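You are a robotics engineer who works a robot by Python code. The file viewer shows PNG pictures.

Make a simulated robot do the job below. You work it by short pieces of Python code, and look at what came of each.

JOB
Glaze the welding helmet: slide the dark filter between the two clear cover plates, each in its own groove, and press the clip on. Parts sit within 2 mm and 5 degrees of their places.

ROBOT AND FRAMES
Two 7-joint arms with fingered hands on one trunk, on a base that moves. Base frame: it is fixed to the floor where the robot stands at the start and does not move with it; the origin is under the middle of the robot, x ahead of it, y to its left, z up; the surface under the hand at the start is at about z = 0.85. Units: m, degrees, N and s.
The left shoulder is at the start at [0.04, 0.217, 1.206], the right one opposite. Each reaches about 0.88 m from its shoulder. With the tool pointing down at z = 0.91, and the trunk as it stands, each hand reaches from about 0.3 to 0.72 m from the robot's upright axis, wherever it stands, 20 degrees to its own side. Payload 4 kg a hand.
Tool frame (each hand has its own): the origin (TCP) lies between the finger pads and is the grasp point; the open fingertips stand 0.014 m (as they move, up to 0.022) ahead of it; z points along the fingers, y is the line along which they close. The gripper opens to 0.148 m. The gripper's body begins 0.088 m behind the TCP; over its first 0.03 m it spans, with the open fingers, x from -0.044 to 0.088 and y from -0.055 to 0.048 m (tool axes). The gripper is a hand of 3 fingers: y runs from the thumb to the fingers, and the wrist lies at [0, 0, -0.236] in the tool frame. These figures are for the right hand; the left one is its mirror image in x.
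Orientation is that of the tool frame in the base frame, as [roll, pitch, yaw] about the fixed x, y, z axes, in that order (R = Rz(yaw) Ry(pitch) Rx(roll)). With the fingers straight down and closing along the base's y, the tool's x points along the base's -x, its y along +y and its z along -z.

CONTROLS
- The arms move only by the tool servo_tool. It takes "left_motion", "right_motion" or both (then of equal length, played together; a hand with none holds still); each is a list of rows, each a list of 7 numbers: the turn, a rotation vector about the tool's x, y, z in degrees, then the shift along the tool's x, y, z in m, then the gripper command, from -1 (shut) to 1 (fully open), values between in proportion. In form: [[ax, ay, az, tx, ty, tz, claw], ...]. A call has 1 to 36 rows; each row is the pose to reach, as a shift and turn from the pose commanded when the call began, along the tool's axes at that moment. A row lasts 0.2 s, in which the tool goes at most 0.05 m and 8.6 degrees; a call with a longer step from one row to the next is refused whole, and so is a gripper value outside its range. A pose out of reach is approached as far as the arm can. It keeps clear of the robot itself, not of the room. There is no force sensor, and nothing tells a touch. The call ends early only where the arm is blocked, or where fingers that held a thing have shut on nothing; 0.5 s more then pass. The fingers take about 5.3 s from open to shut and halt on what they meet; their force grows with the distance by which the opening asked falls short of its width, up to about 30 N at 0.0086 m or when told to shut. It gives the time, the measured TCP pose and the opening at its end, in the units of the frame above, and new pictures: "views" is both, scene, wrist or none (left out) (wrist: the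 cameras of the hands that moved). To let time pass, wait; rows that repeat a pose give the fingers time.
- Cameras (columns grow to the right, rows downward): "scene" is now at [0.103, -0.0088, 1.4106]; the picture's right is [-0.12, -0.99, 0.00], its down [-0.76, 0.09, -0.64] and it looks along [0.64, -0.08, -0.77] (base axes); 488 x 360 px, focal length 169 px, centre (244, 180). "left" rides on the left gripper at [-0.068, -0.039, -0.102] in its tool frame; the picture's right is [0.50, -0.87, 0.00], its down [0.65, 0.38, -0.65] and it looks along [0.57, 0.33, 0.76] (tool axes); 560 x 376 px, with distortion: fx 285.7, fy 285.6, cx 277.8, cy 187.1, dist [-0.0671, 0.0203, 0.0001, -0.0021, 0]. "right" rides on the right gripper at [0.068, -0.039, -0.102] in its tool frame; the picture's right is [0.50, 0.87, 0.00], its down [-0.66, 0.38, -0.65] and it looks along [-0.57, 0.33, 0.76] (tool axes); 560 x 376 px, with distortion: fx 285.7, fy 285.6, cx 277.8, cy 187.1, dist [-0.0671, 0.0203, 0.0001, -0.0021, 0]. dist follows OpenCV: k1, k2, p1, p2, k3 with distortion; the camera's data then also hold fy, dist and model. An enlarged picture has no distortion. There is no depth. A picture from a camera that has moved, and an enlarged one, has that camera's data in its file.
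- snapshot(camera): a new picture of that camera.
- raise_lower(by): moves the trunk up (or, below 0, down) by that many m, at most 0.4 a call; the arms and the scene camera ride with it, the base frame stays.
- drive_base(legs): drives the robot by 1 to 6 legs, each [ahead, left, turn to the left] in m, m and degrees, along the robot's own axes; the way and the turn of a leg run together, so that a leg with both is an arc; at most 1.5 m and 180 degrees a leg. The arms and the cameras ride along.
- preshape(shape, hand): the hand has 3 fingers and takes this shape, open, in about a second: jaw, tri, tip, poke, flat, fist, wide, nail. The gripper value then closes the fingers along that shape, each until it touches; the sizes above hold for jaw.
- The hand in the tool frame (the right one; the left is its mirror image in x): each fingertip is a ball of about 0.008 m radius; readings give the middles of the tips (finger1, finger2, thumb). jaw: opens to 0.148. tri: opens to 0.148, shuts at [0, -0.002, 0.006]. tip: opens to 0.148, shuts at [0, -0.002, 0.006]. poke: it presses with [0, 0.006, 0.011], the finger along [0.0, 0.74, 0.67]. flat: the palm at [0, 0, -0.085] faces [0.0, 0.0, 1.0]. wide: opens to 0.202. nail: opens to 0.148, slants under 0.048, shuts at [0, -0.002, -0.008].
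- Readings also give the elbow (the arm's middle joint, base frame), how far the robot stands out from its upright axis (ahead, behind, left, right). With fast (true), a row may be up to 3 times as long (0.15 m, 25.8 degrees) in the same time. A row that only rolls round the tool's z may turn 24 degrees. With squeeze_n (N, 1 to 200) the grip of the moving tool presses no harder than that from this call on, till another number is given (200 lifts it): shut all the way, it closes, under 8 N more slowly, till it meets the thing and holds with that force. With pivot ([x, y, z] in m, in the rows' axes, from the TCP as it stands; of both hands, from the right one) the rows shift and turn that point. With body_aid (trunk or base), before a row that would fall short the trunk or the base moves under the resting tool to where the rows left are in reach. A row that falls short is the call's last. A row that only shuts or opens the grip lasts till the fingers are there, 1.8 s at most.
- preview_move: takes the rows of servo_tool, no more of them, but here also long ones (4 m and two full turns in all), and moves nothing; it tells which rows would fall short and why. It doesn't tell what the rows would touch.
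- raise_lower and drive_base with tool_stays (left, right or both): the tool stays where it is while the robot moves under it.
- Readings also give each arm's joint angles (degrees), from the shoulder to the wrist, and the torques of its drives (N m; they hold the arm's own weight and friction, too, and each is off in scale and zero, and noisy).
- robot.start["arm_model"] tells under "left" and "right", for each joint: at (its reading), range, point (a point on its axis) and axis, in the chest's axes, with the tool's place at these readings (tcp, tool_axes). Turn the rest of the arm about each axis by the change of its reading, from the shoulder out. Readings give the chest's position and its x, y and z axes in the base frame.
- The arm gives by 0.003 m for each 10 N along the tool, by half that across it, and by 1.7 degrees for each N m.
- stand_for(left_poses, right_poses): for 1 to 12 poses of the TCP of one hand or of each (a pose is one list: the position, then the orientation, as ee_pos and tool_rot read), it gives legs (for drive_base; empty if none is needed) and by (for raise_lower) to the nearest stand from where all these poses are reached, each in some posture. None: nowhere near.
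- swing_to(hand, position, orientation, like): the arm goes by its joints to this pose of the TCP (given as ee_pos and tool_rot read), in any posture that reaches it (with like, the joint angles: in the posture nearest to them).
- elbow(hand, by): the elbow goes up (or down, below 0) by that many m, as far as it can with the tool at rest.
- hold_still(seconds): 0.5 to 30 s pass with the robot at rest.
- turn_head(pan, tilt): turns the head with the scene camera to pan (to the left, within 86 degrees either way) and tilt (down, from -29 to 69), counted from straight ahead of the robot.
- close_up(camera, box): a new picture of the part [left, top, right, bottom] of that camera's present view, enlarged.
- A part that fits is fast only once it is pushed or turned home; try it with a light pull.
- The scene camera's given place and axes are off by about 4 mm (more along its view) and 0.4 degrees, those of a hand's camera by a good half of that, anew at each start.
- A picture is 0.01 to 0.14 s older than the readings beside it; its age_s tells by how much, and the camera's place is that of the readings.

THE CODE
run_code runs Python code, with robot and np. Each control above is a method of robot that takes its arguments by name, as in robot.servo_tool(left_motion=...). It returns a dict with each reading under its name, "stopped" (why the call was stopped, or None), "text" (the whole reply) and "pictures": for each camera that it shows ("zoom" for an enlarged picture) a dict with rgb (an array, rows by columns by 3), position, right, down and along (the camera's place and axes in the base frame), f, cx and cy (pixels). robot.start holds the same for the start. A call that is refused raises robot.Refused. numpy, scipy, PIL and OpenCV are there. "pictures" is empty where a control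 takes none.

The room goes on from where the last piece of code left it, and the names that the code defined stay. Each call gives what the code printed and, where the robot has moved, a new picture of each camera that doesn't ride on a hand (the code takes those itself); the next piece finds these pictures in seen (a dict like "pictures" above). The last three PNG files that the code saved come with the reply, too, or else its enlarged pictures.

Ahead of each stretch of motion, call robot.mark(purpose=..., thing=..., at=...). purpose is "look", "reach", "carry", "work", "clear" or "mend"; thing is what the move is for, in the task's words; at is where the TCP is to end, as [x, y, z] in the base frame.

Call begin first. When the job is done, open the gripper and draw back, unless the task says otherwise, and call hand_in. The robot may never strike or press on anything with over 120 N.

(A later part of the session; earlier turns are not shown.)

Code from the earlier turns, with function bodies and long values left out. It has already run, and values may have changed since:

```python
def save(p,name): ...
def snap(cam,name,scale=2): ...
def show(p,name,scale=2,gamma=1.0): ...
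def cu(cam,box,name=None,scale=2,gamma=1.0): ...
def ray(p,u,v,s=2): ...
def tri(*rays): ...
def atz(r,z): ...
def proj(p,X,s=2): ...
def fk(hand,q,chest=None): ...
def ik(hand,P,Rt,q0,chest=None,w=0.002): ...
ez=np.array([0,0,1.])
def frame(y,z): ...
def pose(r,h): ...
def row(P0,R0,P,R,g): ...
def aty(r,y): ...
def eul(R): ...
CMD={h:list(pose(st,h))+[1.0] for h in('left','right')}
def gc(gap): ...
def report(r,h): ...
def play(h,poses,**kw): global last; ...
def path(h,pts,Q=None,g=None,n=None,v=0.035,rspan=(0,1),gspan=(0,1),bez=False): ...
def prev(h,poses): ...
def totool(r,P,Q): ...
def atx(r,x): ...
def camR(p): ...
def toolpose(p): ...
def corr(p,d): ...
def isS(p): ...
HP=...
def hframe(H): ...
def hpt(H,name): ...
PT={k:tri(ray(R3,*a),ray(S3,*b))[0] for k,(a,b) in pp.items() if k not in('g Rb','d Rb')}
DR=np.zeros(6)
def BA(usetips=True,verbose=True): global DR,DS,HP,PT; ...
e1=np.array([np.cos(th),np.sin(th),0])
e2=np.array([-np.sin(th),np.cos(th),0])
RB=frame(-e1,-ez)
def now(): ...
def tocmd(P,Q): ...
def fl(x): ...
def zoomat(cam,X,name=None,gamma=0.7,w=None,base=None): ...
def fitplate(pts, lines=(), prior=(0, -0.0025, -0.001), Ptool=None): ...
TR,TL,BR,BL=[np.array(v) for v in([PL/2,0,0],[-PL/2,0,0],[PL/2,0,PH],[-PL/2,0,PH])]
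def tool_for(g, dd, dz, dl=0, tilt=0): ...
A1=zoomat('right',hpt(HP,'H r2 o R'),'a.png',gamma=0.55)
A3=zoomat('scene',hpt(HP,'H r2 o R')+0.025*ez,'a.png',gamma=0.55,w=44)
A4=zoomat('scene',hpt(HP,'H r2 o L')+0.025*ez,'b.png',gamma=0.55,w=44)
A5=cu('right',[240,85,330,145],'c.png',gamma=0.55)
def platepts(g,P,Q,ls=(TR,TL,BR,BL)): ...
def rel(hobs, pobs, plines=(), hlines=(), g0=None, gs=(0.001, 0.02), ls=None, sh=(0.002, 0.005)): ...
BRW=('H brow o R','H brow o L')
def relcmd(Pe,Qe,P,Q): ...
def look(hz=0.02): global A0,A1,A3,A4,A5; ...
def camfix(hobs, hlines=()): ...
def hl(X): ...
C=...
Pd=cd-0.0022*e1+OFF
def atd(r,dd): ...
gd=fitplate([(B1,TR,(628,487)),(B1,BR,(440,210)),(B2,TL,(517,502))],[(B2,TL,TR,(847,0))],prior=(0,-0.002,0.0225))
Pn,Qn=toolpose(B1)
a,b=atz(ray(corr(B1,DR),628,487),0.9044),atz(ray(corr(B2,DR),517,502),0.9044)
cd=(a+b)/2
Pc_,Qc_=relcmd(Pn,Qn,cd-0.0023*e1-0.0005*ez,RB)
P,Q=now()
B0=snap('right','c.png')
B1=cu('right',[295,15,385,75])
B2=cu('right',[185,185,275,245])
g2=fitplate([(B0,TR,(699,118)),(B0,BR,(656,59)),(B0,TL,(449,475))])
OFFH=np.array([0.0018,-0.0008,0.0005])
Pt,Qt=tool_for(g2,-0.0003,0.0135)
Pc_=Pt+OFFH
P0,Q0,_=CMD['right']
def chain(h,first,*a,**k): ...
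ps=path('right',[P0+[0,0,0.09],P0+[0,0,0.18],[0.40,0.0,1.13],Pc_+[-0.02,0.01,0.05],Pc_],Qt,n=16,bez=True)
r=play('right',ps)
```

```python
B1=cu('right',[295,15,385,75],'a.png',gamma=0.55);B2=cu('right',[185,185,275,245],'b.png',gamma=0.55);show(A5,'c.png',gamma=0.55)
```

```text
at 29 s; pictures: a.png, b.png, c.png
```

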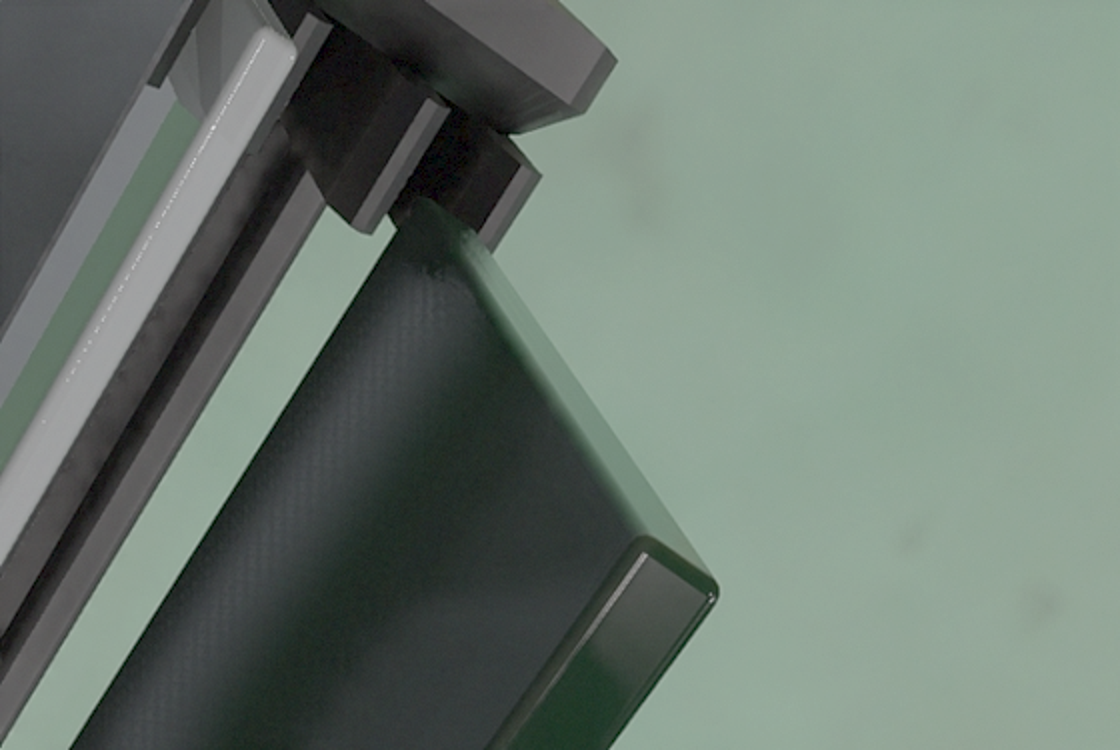

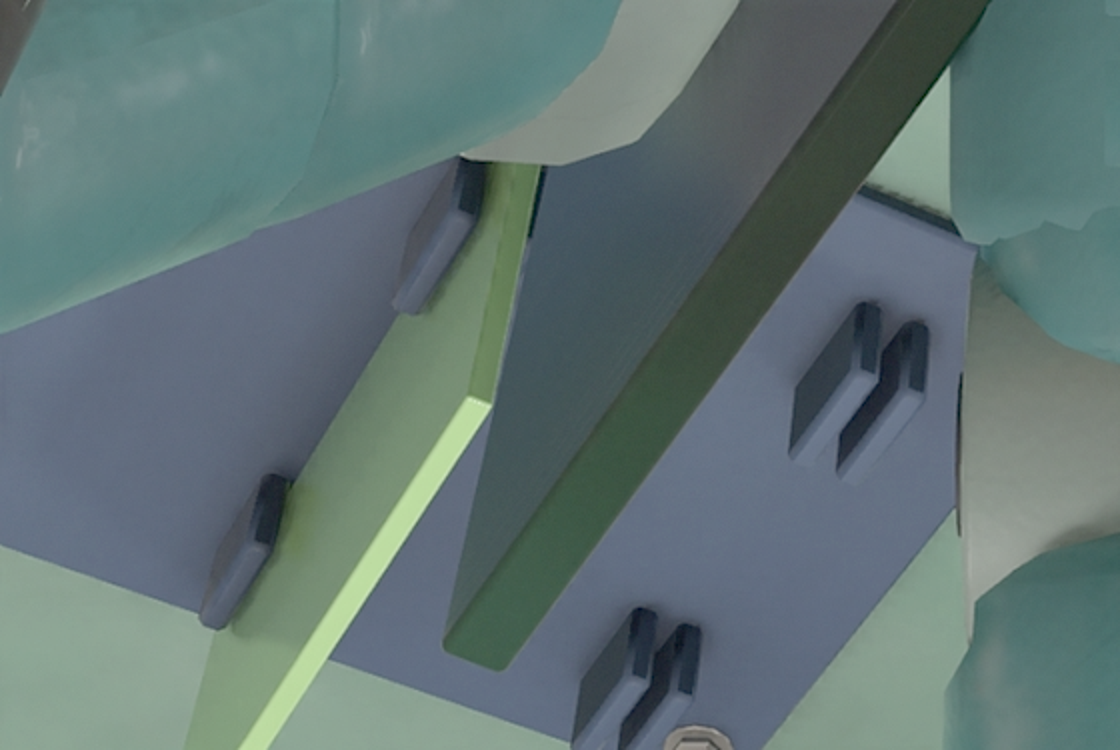

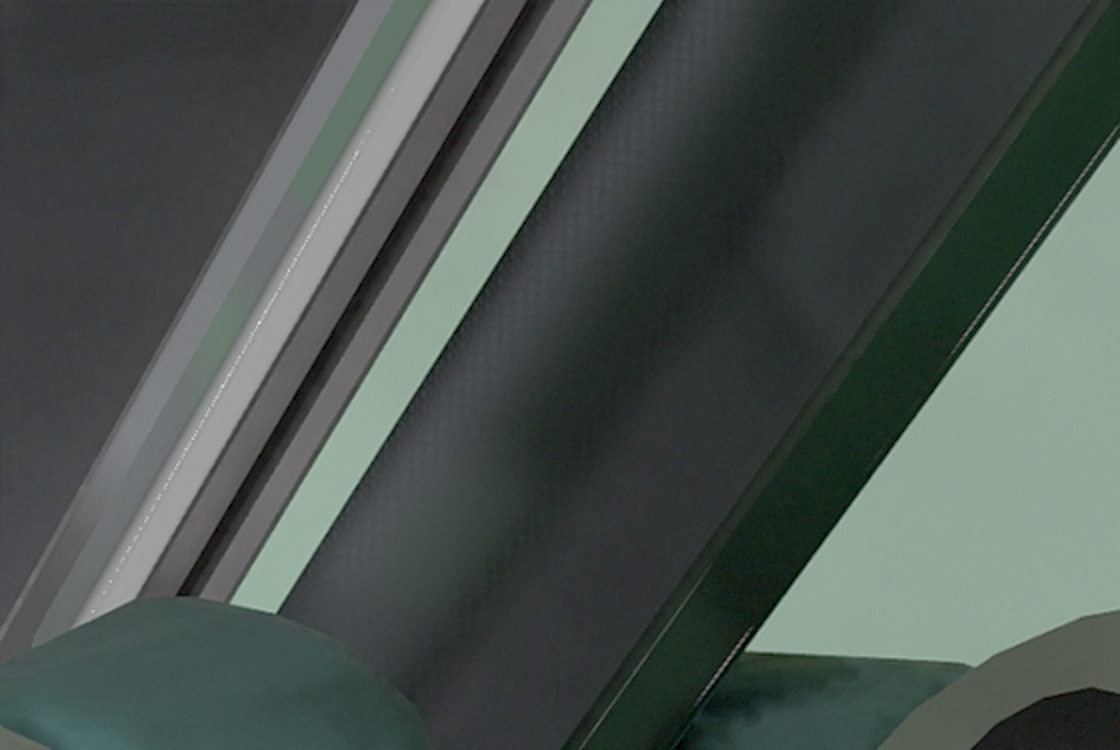

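```python
F=np.array([0,0.0014,0])
def scn(): return [(A3,'H r0 o R',(459,523)),(A3,'H r0 i R',(417,523)),(A3,'H r1 o R',(449,495)),(A3,'H r2 o R',(436,462)),(A4,'H r0 o L',(472,523)),(A4,'H r0 i L',(513,523)),(A4,'H r1 o L',(466,496)),(A4,'H r2 o L',(459,462))]
Pe,Qe,g2=rel([(A1,'H r0 o R',(799,349)),(A1,'H r1 o R',(707,281)),(A1,'H r1 i R',(629,408)),(A1,'H r2 o R',(591,197)),(A1,'H wf i R',(842,288)),(A1,'H wf o R',(876,232))]+scn(),
 [(B1,TR,(680,560)),(B2,TL,(474,661)),(A1,BR-F,(693,374)),(A3,BR+F,(467,444)),(A4,BL+F,(482,433)),(A4,TL,(553,148))],
 [(A1,BR-F,BL-F,(450,750)),(A5,BR-F,BL-F,(662,0)),(A5,BR-F,BL-F,(277,612)),(A5,TR+F,TL+F,(748,651))],[(A1,*BRW,(567,0)),(A1,*BRW,(143,750)),(A5,*BRW,(358,0)),(A5,*BRW,(0,640))],g0=g2)
```

```text
res [ 0.3  0.2 -0.5  0.3 -0.3  0.3 -0.9  0.3  0.6 -0.7  0.8 -0.2  0.1  0.5  0.2  0.3 -0.3  0.2  0.  -0.4 -0.3  0.3  0.1  0.5  0.1 -0.5  0.4 -0.5  1.8  1.   0.2
 -0.4 -1.5 -0.4 -0.6 -1.  -0.4  1.6  0.7 -1.   0.3  0.7  0.4 -2.1 -0.9  0.2  0.3  0.1  0.3  0.4 -0.5 -0.  -0.6  0.5  0.4 -0.2  0.  -0.1 -0.3 -0.2  0.2 -0.2
 -0.9 -1.1  0.   0.6 -0.8]
tool [ 0.4233 -0.2235  1.0823] [-179.6703   -0.8602  -97.1327] g [-0.66 -3.26 -0.86] [-1.45 -0.89  0.61]
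corners TR TL BR BL in helmet (depth,left,up) mm
 [[ -2.15 -52.27  63.36]
 [ -0.99  54.72  63.41]
 [ -3.15 -52.24  12.37]
 [ -1.99  54.75  12.42]]
at 29 s; pictures: none, as the robot has not moved
```

```python
Pt,Qt=tool_for(g2,0.0,0.0025);Pc_,Qc_=relcmd(Pe,Qe,Pt,Qt)
robot.mark(purpose='carry',thing='dark filter',at=fl(Pc_))
r=play('right',path('right',[Pc_+[0,0,0.008],Pc_],Qc_,n=4,bez=True))
look(0.02)
B1=cu('right',[295,15,385,75]);B2=cu('right',[185,185,275,245])
```

```text
t 30.4 stopped None
 pos [ 0.425  -0.2268  1.0749] rot [-178.7, -0.9, -96.8] gap 0.0048 | err mm [-2.8  0.5 -0. ] deg [ 0.06 -0.01 -0.21]
 tips [[0.0055, 0.0036, 0.0059], [-0.0047, 0.0035, 0.0049], [0.0, -0.0098, 0.0051]]
 q [110.3, 48.6, -95.6, 118.1, -112.7, 113.5, 38.5] tau [14.09, -3.24, 6.17, -0.94, -0.09, -0.02, 0.06]
 chest [0.0042, -0.0003, 1.2055] base [-0.0017, -0.0013, 0.2]
at 30 s; pictures: scene, a.png, b.png, c.png
```

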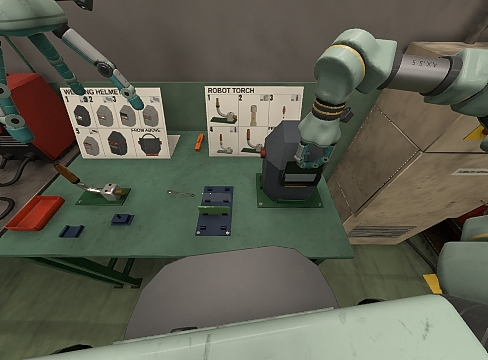

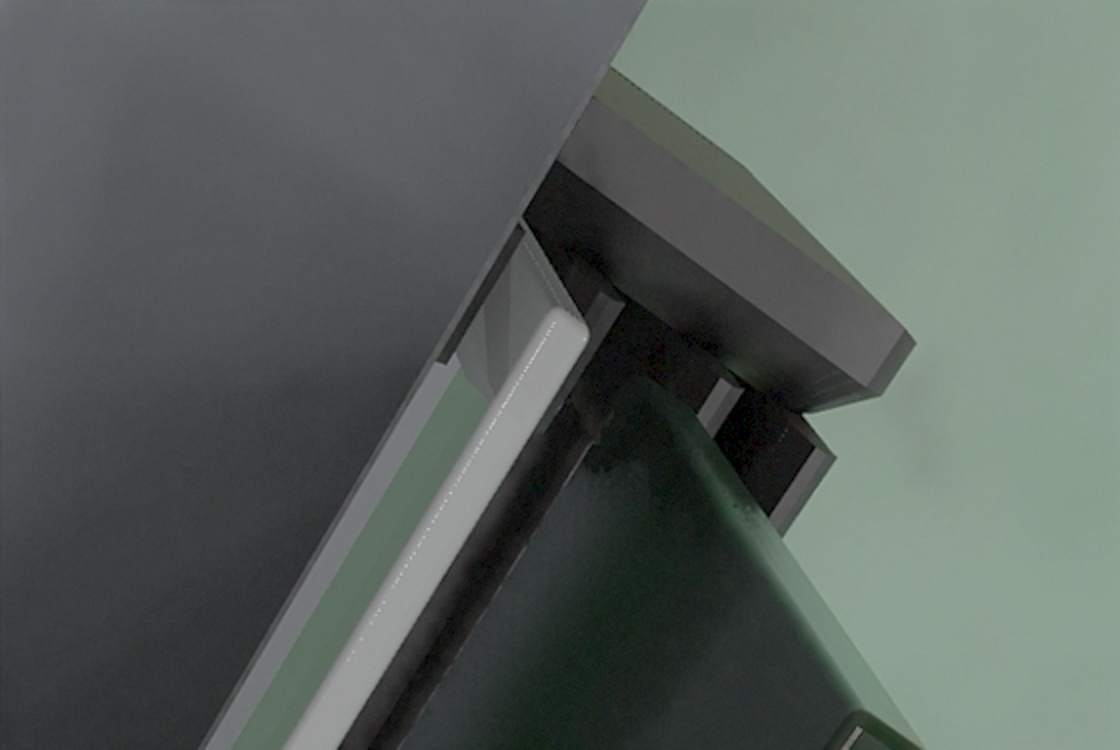

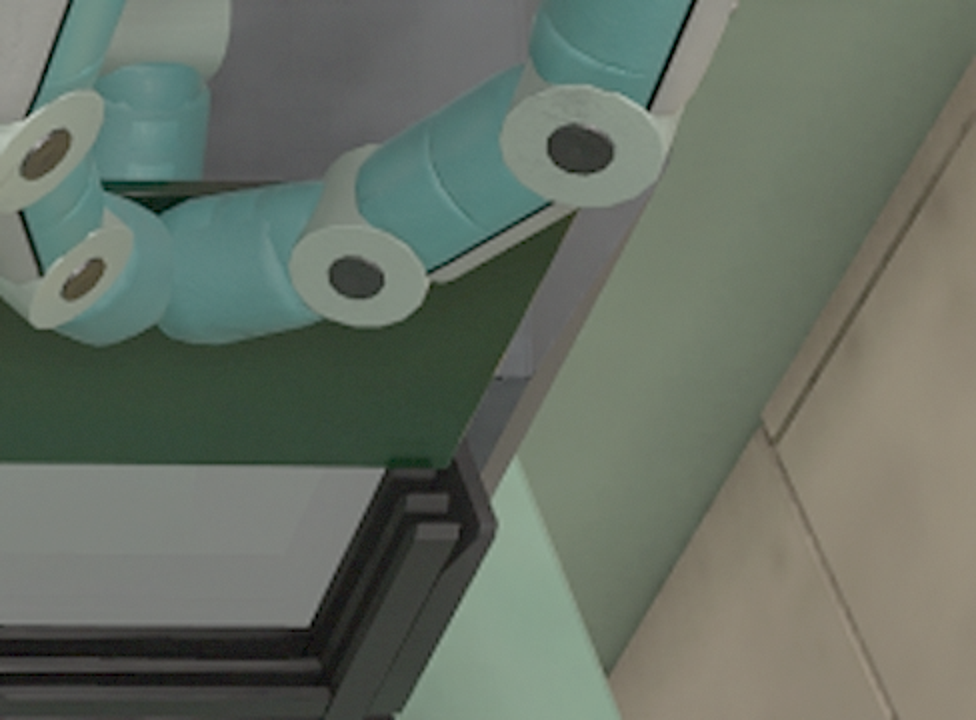

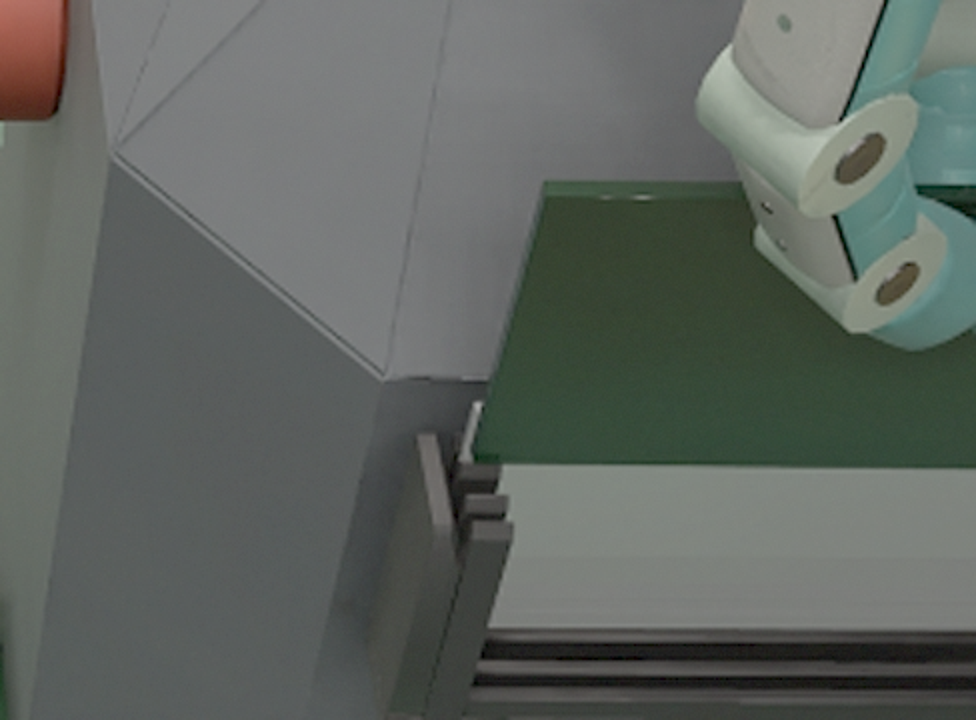

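```python
Pe,Qe,g2=rel([(A1,'H r0 o R',(825,453)),(A1,'H r1 o R',(733,382)),(A1,'H r2 o R',(613,297)),(A1,'H wf i R',(873,391)),(A1,'H wf o R',(908,335))]+scn(),
 [(B1,TR,(680,560)),(B2,TL,(474,661)),(A1,BR-F,(641,374)),(A3,BR+F,(448,468)),(A4,BL+F,(474,463)),(A4,TL,(544,189))],
 [(A1,BR-F,BL-F,(399,750))],[(A1,*BRW,(649,0)),(A1,*BRW,(205,750))],g0=g2)
```

```text
res [ 0.7  0.2 -0.9  0.7 -0.8  0.   0.1 -0.5  0.8 -0.3  0.2  0.5  0.3  0.3 -0.1  0.2  0.1 -0.4 -0.4  0.4  0.   0.5 -0.  -0.5  0.3 -0.4  0.4  0.3 -0.2 -0.5 -0.7
 -0.4 -1.3 -0.9  0.2  1.4  0.7 -1.   0.8 -0.5  0.3  1.1  0.1 -0.9 -0.7 -0.6 -0.   0.5 -0.2  0.2 -0.1 -0.3 -0.1 -0.  -0.1 -0.  -0.1  0.  -0.  -0.8]
tool [ 0.4249 -0.2245  1.0738] [-178.643    -0.9546  -96.799 ] g [-0.67 -3.37 -0.9 ] [-1.59 -0.84  0.56]
corners TR TL BR BL in helmet (depth,left,up) mm
 [[  0.1  -53.1   55.1 ]
 [  0.51  53.9   54.89]
 [ -0.1  -53.2    4.1 ]
 [  0.31  53.8    3.89]]
at 30 s; pictures: none, as the robot has not moved
```

```python
Pc_=CMD['right'][0]+np.array([0,-0.0003,-0.0255])
robot.mark(purpose='work',thing='dark filter, into the middle groove',at=fl(Pc_))
r=play('right',path('right',[Pc_],n=7))
look(0.0)
```

```text
t 32.2 stopped None
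 pos [ 0.4246 -0.2274  1.0489] rot [-178.8, -0.9, -96.7] gap 0.0048 | err mm [-3.2  0.2 -0.5] deg [ 0.07  0.09 -0.11]
 tips [[0.0055, 0.0036, 0.0059], [-0.0045, 0.0039, 0.0045], [0.0, -0.0098, 0.0051]]
 q [107.0, 49.0, -96.2, 119.2, -114.7, 110.9, 40.5] tau [14.25, -2.17, 6.09, -0.63, -0.22, -0.16, 0.02]
 chest [0.0041, -0.0003, 1.2055] base [-0.0017, -0.0013, 0.2]
at 32 s; pictures: scene, a.png, b.png, c.png
```

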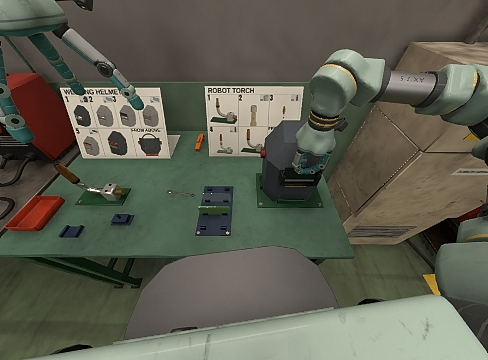

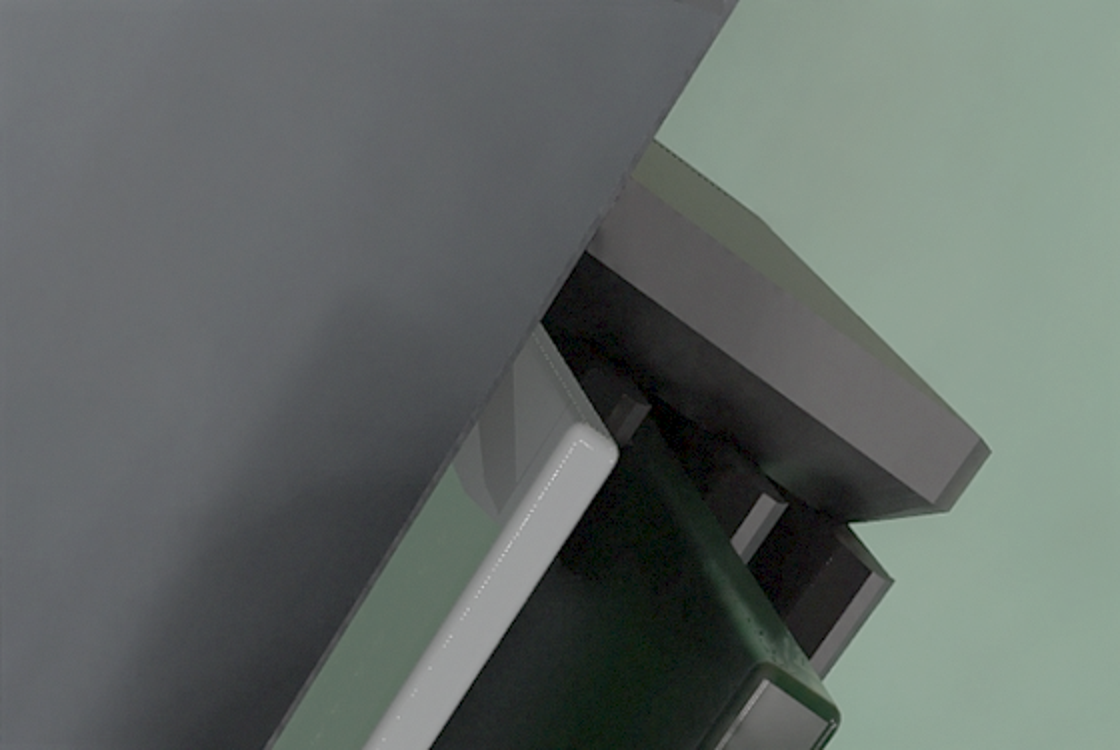

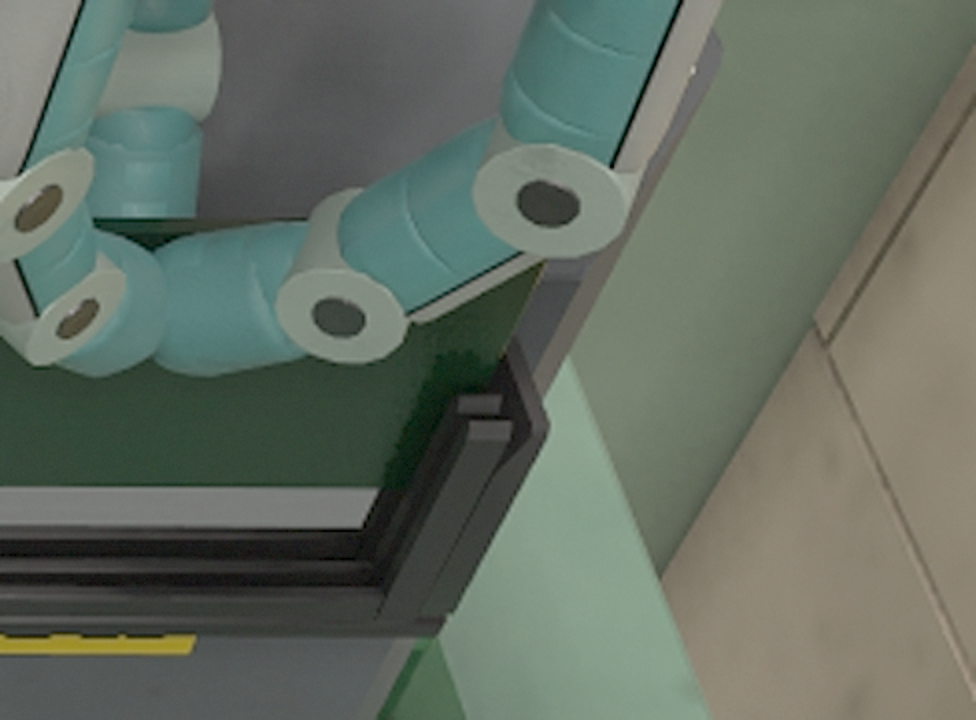

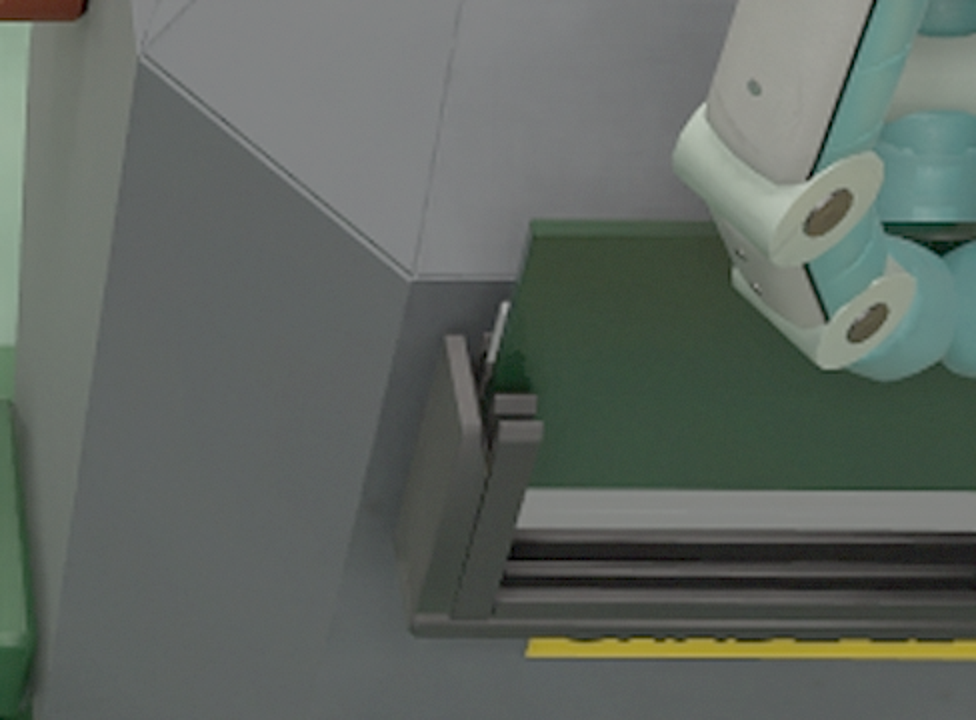

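```python
P0,Q0,_=CMD['right'];P1=P0+0.001*ez
robot.mark(purpose='clear',thing='dark filter',at=fl(P1))
r=play('right',[(P0,Q0,gc(0.008)),(P1,Q0,gc(0.015)),(P1,Q0,gc(0.015))])
look(-0.008)
```

```text
t 33.5 stopped None
 pos [ 0.4239 -0.2267  1.052 ] rot [-178.6, -0.9, -96.8] gap 0.0155 | err mm [-3.9  0.9  1.6] deg [ 0.05 -0.11 -0.21]
 tips [[0.0106, 0.0056, 0.0041], [-0.0085, 0.0056, 0.0051], [-0.0004, -0.0163, 0.0052]]
 q [107.2, 49.0, -96.1, 119.4, -114.5, 111.1, 40.5] tau [14.65, -2.8, 6.06, -0.98, -0.28, -0.17, 0.0]
 chest [0.0038, -0.0002, 1.2055] base [-0.0017, -0.0013, 0.2]
at 33 s; pictures: scene, a.png, b.png, c.png
```

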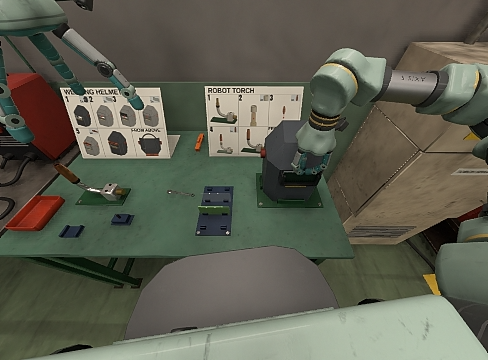

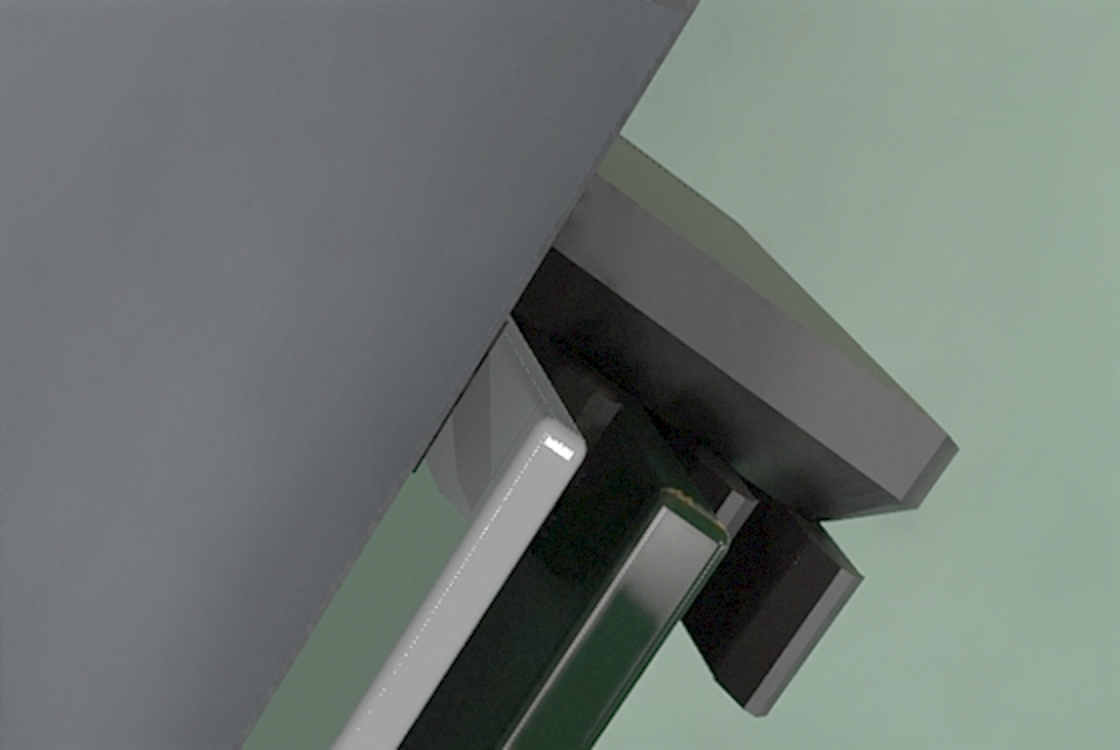

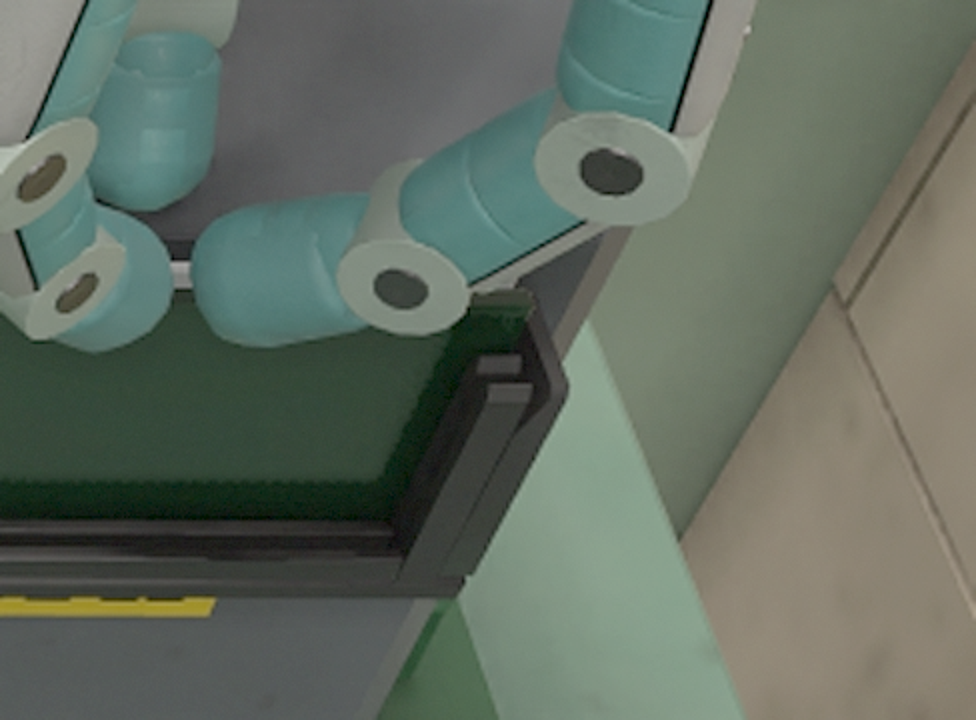

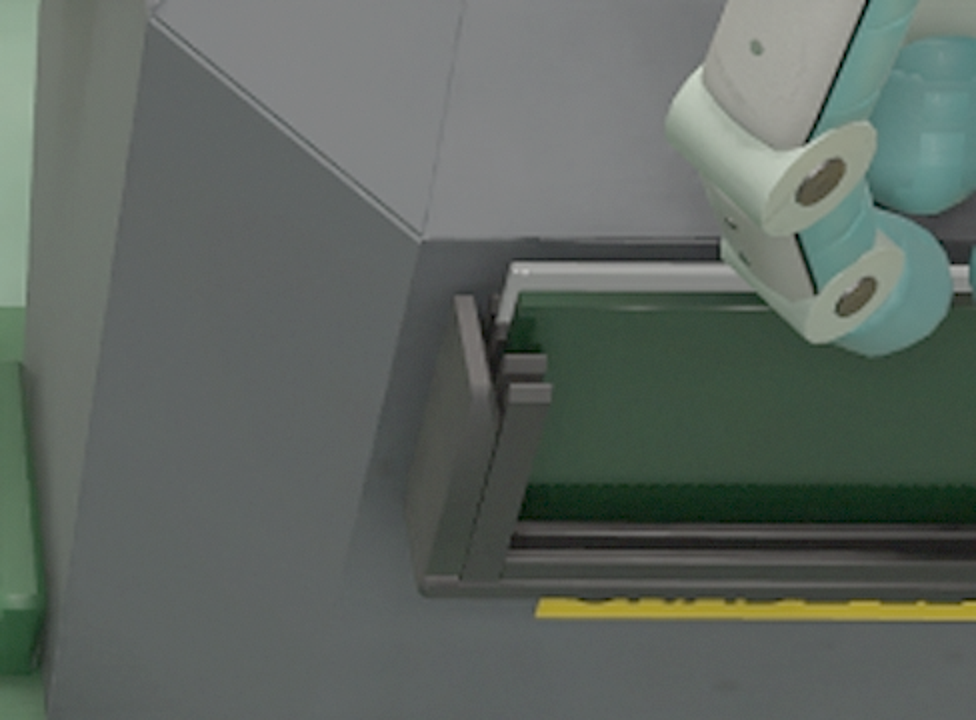

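```python
C=camfix([(A1,'H r0 o R',(852,573)),(A1,'H r0 i R',(754,713)),(A1,'H r1 o R',(746,495)),(A1,'H wf i R',(909,505)),(A1,'H wf o R',(951,440)),(A3,'H r0 o R',(531,385)),(A3,'H r0 i R',(489,385)),(A4,'H r0 o L',(511,385)),(A4,'H r0 i L',(552,385))],[(A1,*BRW,(699,0)),(A1,*BRW,(243,750))])
X,e=tri(ray(C(A1),697,513),ray(C(A3),529,298));print(hl(X),e,hl(atz(ray(C(A4),519,301),X[2])))
c2=(PT['c2 L']+PT['c2 R'])/2
OFF=np.array([0.0035,-0.0012,0.0])
Pd=c2-0.002*e1+OFF
P0=CMD['right'][0]
ps=path('right',[P0+[-0.015,0.01,0.05],[0.39,0.02,1.12],Pd+[0,0.005,0.16],Pd+[0,0,0.022]],RB,gc(0.03),n=13,bez=True,gspan=(0.25,0.8))
robot.mark(purpose='reach',thing='second clear cover plate',at=fl(Pd))
r=play('right',ps)
P,Q=now();print(P,eul(Q))
B0=snap('right','c.png')
B1=zoomat('right',PT['c2 R']-0.02*ez,'a.png',gamma=0.55);B2=zoomat('right',PT['c2 L']-0.01*ez,'b.png',gamma=0.55)
print(proj(corr(B1,DR),PT['c2 R']),proj(corr(B2,DR),PT['c2 L']))
```

```text
camfix res [ 0.3  0.3  0.2  0.5 -0.9  0.1 -0.4 -1.   0.2 -0.2  0.1  0.1  0.3  0.  -0.4 -0.1 -0.  -0.   0.6 -0.1 -0.7 -0.3  0.3  0.2 -0.5 -0.3 -0.3 -0.1 -0.5  0.1  0.1
  0.2]
[  0.23 -53.86   8.3 ] [0.08, 0.08] [-0.33 53.73  8.3 ]
t 37.1 stopped None
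 pos [0.4703 0.0511 0.9275] rot [-179.8, -0.1, -97.2] gap 0.0296 | err mm [-1.7  1.2  1.1] deg [-0.12 -0.19 -0.1 ]
 tips [[0.0196, 0.0119, 0.0051], [-0.0187, 0.0108, 0.0056], [-0.0003, -0.0225, 0.006]]
 q [90.0, 5.3, -97.3, 89.3, -120.8, 99.5, 60.8] tau [18.62, 1.02, 6.45, 0.34, -0.04, -0.04, 0.01]
 chest [0.0049, 0.0012, 1.2049] base [-0.0017, -0.0013, 0.2]
[0.4692 0.0522 0.9275] [179.9903  -0.0451 -97.2169]
[[643.7491 511.9822]] [[538.8358 511.3579]]
at 37 s; pictures: scene, c.png, a.png, b.png
```

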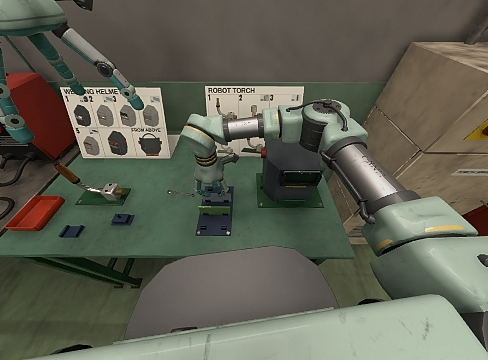

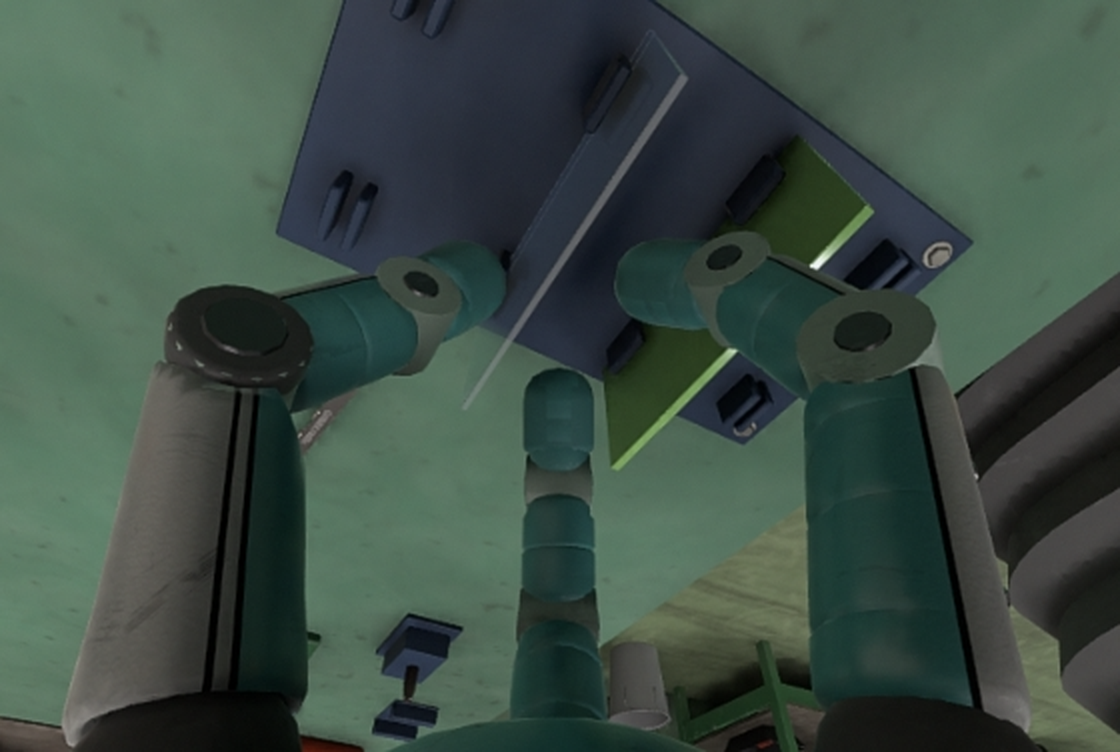

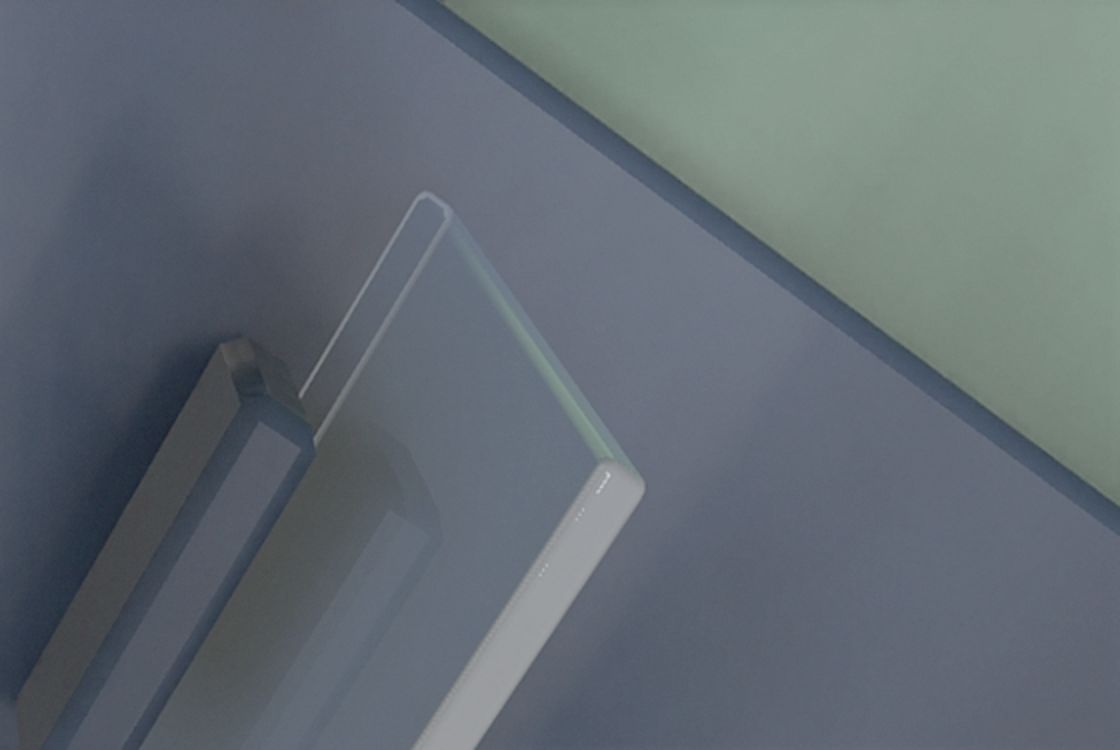

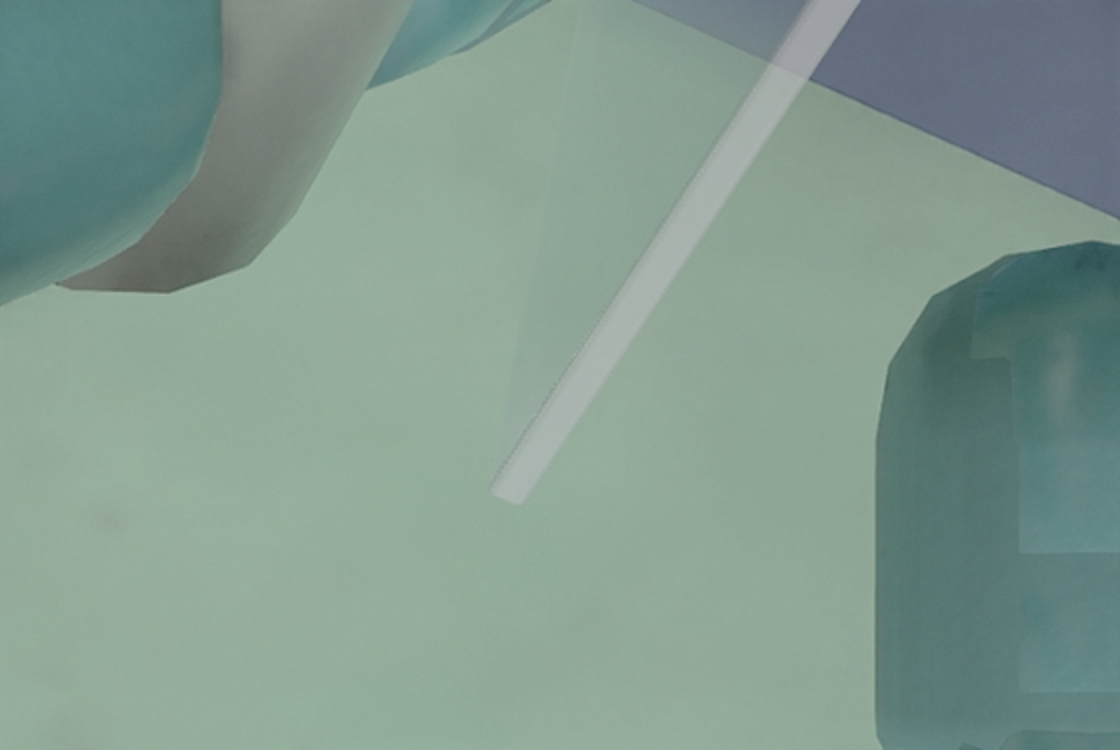

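```python
gd=fitplate([(B1,TR,(626,471)),(B1,BR,(437,203)),(B2,TL,(506,499))],[(B2,TL,TR,(834,0))],prior=(0,-0.002,0.0225))
Pn,Qn=toolpose(B1)
c2=Pn+Qn@gd[:3];print(c2)
Pc_,Qc_=relcmd(Pn,Qn,c2-0.002*e1-0.0005*ez+0.0004*e2,RB);print(Pc_-CMD['right'][0])
robot.mark(purpose='reach',thing='second clear cover plate',at=fl(Pc_))
ps=path('right',[Pc_],Qc_,gc(0.02),n=4)+[(Pc_,Qc_,-1)]
r=play('right',ps,squeeze_n=12)
B0=snap('right','c.png')
```

```text
plate in tool mm [ 1.43 -2.94 22.96] deg [-0.28  0.07 -0.08] res [-0.   0.  -0.  -0.  -0.1 -0.1 -0.2  0.7 -0.5  0.2 -0.2  0.  -0. ]
[0.472  0.0504 0.9045]
[ 0.0008 -0.0012 -0.0235]
t 39.8 stopped None
 pos [0.4709 0.0504 0.9043] rot [-179.8, -0.1, -97.2] gap 0.0015 | err mm [-1.9  1.6  1.3] deg [-0.17 -0.17 -0.22]
 tips [[0.0068, 0.0037, 0.0062], [-0.0057, 0.0041, 0.0057], [0.0005, -0.0088, 0.0061]]
 q [87.7, 5.4, -98.5, 88.7, -122.2, 97.6, 61.2] tau [18.9, -0.23, 6.5, 0.26, -0.03, 0.03, 0.04]
 chest [0.0049, 0.0012, 1.2049] base [-0.0017, -0.0013, 0.2]
at 40 s; pictures: scene, c.png
```

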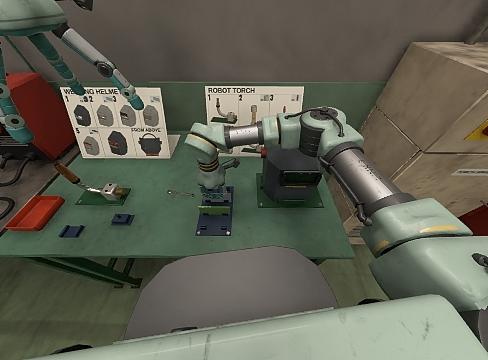

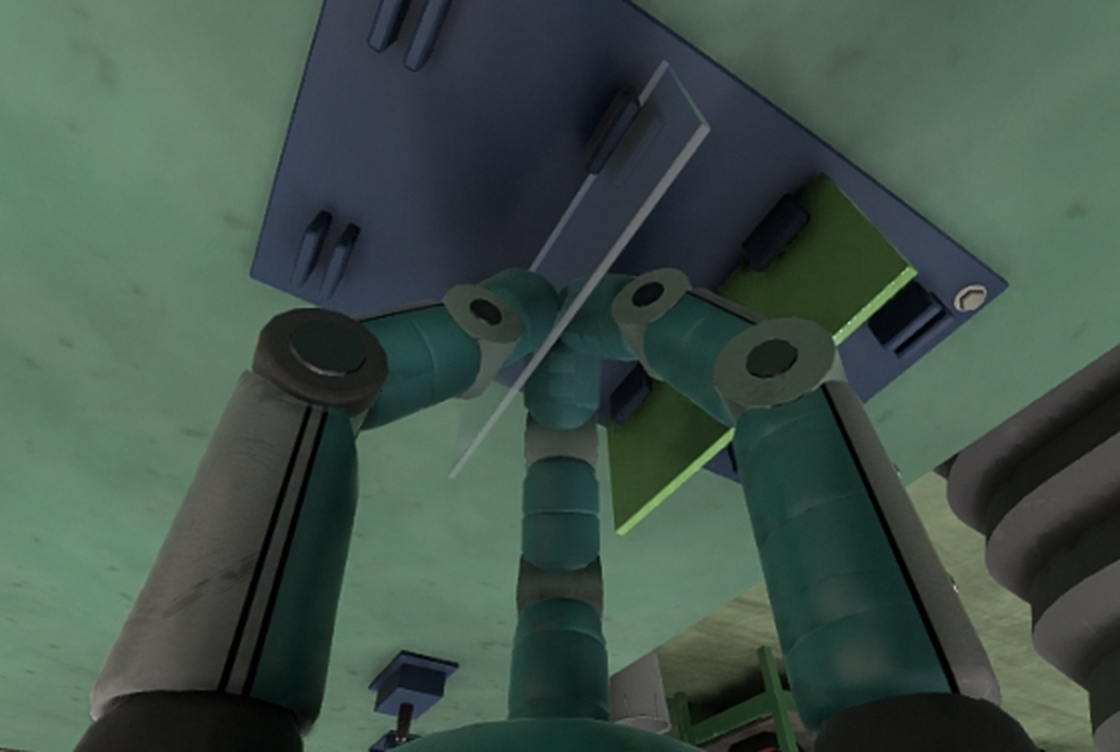

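```python
g3=fitplate([(B0,TR,(706,127)),(B0,BR,(666,63)),(B0,TL,(451,477))])
OFFH=np.array([0.0025,-0.0018,0.001])
Pt,Qt=tool_for(g3,-0.0058,0.0135);Pc_=Pt+OFFH;P0,Q0,_=CMD['right']
ps=path('right',[P0+[0,0,0.09],P0+[0,0,0.18],[0.39,0.0,1.13],Pc_+[-0.02,0.01,0.05],Pc_],Qt,n=16,bez=True)
robot.mark(purpose='carry',thing='second clear cover plate',at=fl(Pc_))
r=play('right',ps)
look(0.02)
B1=cu('right',[295,5,385,65],'a.png',gamma=0.55);B2=cu('right',[185,185,275,245]);B3=cu('right',[295,15,385,75])
```

```text
plate in tool mm [-1.13 -2.07 -1.12] deg [-1.16  0.17  0.17] res [ 0.  -0.  -0.1 -0.  -0.  -0.  -0.6  0.2 -0.1 -0.7  0.1  0.1]
t 44.0 stopped None
 pos [ 0.4179 -0.2272  1.0845] rot [-178.6, -0.1, -96.8] gap 0.0015 | err mm [-4.7 -0.7  0.4] deg [-0.29 -0.2   0.15]
 tips [[0.0059, 0.004, 0.0051], [-0.0057, 0.0041, 0.0057], [0.0005, -0.0088, 0.0061]]
 q [110.5, 49.5, -94.0, 118.8, -112.1, 114.4, 38.3] tau [13.65, -4.39, 6.26, -0.96, -0.09, -0.08, 0.05]
 chest [0.0047, 0.0005, 1.205] base [-0.0017, -0.0013, 0.2]
at 44 s; pictures: scene, b.png, c.png, a.png
```

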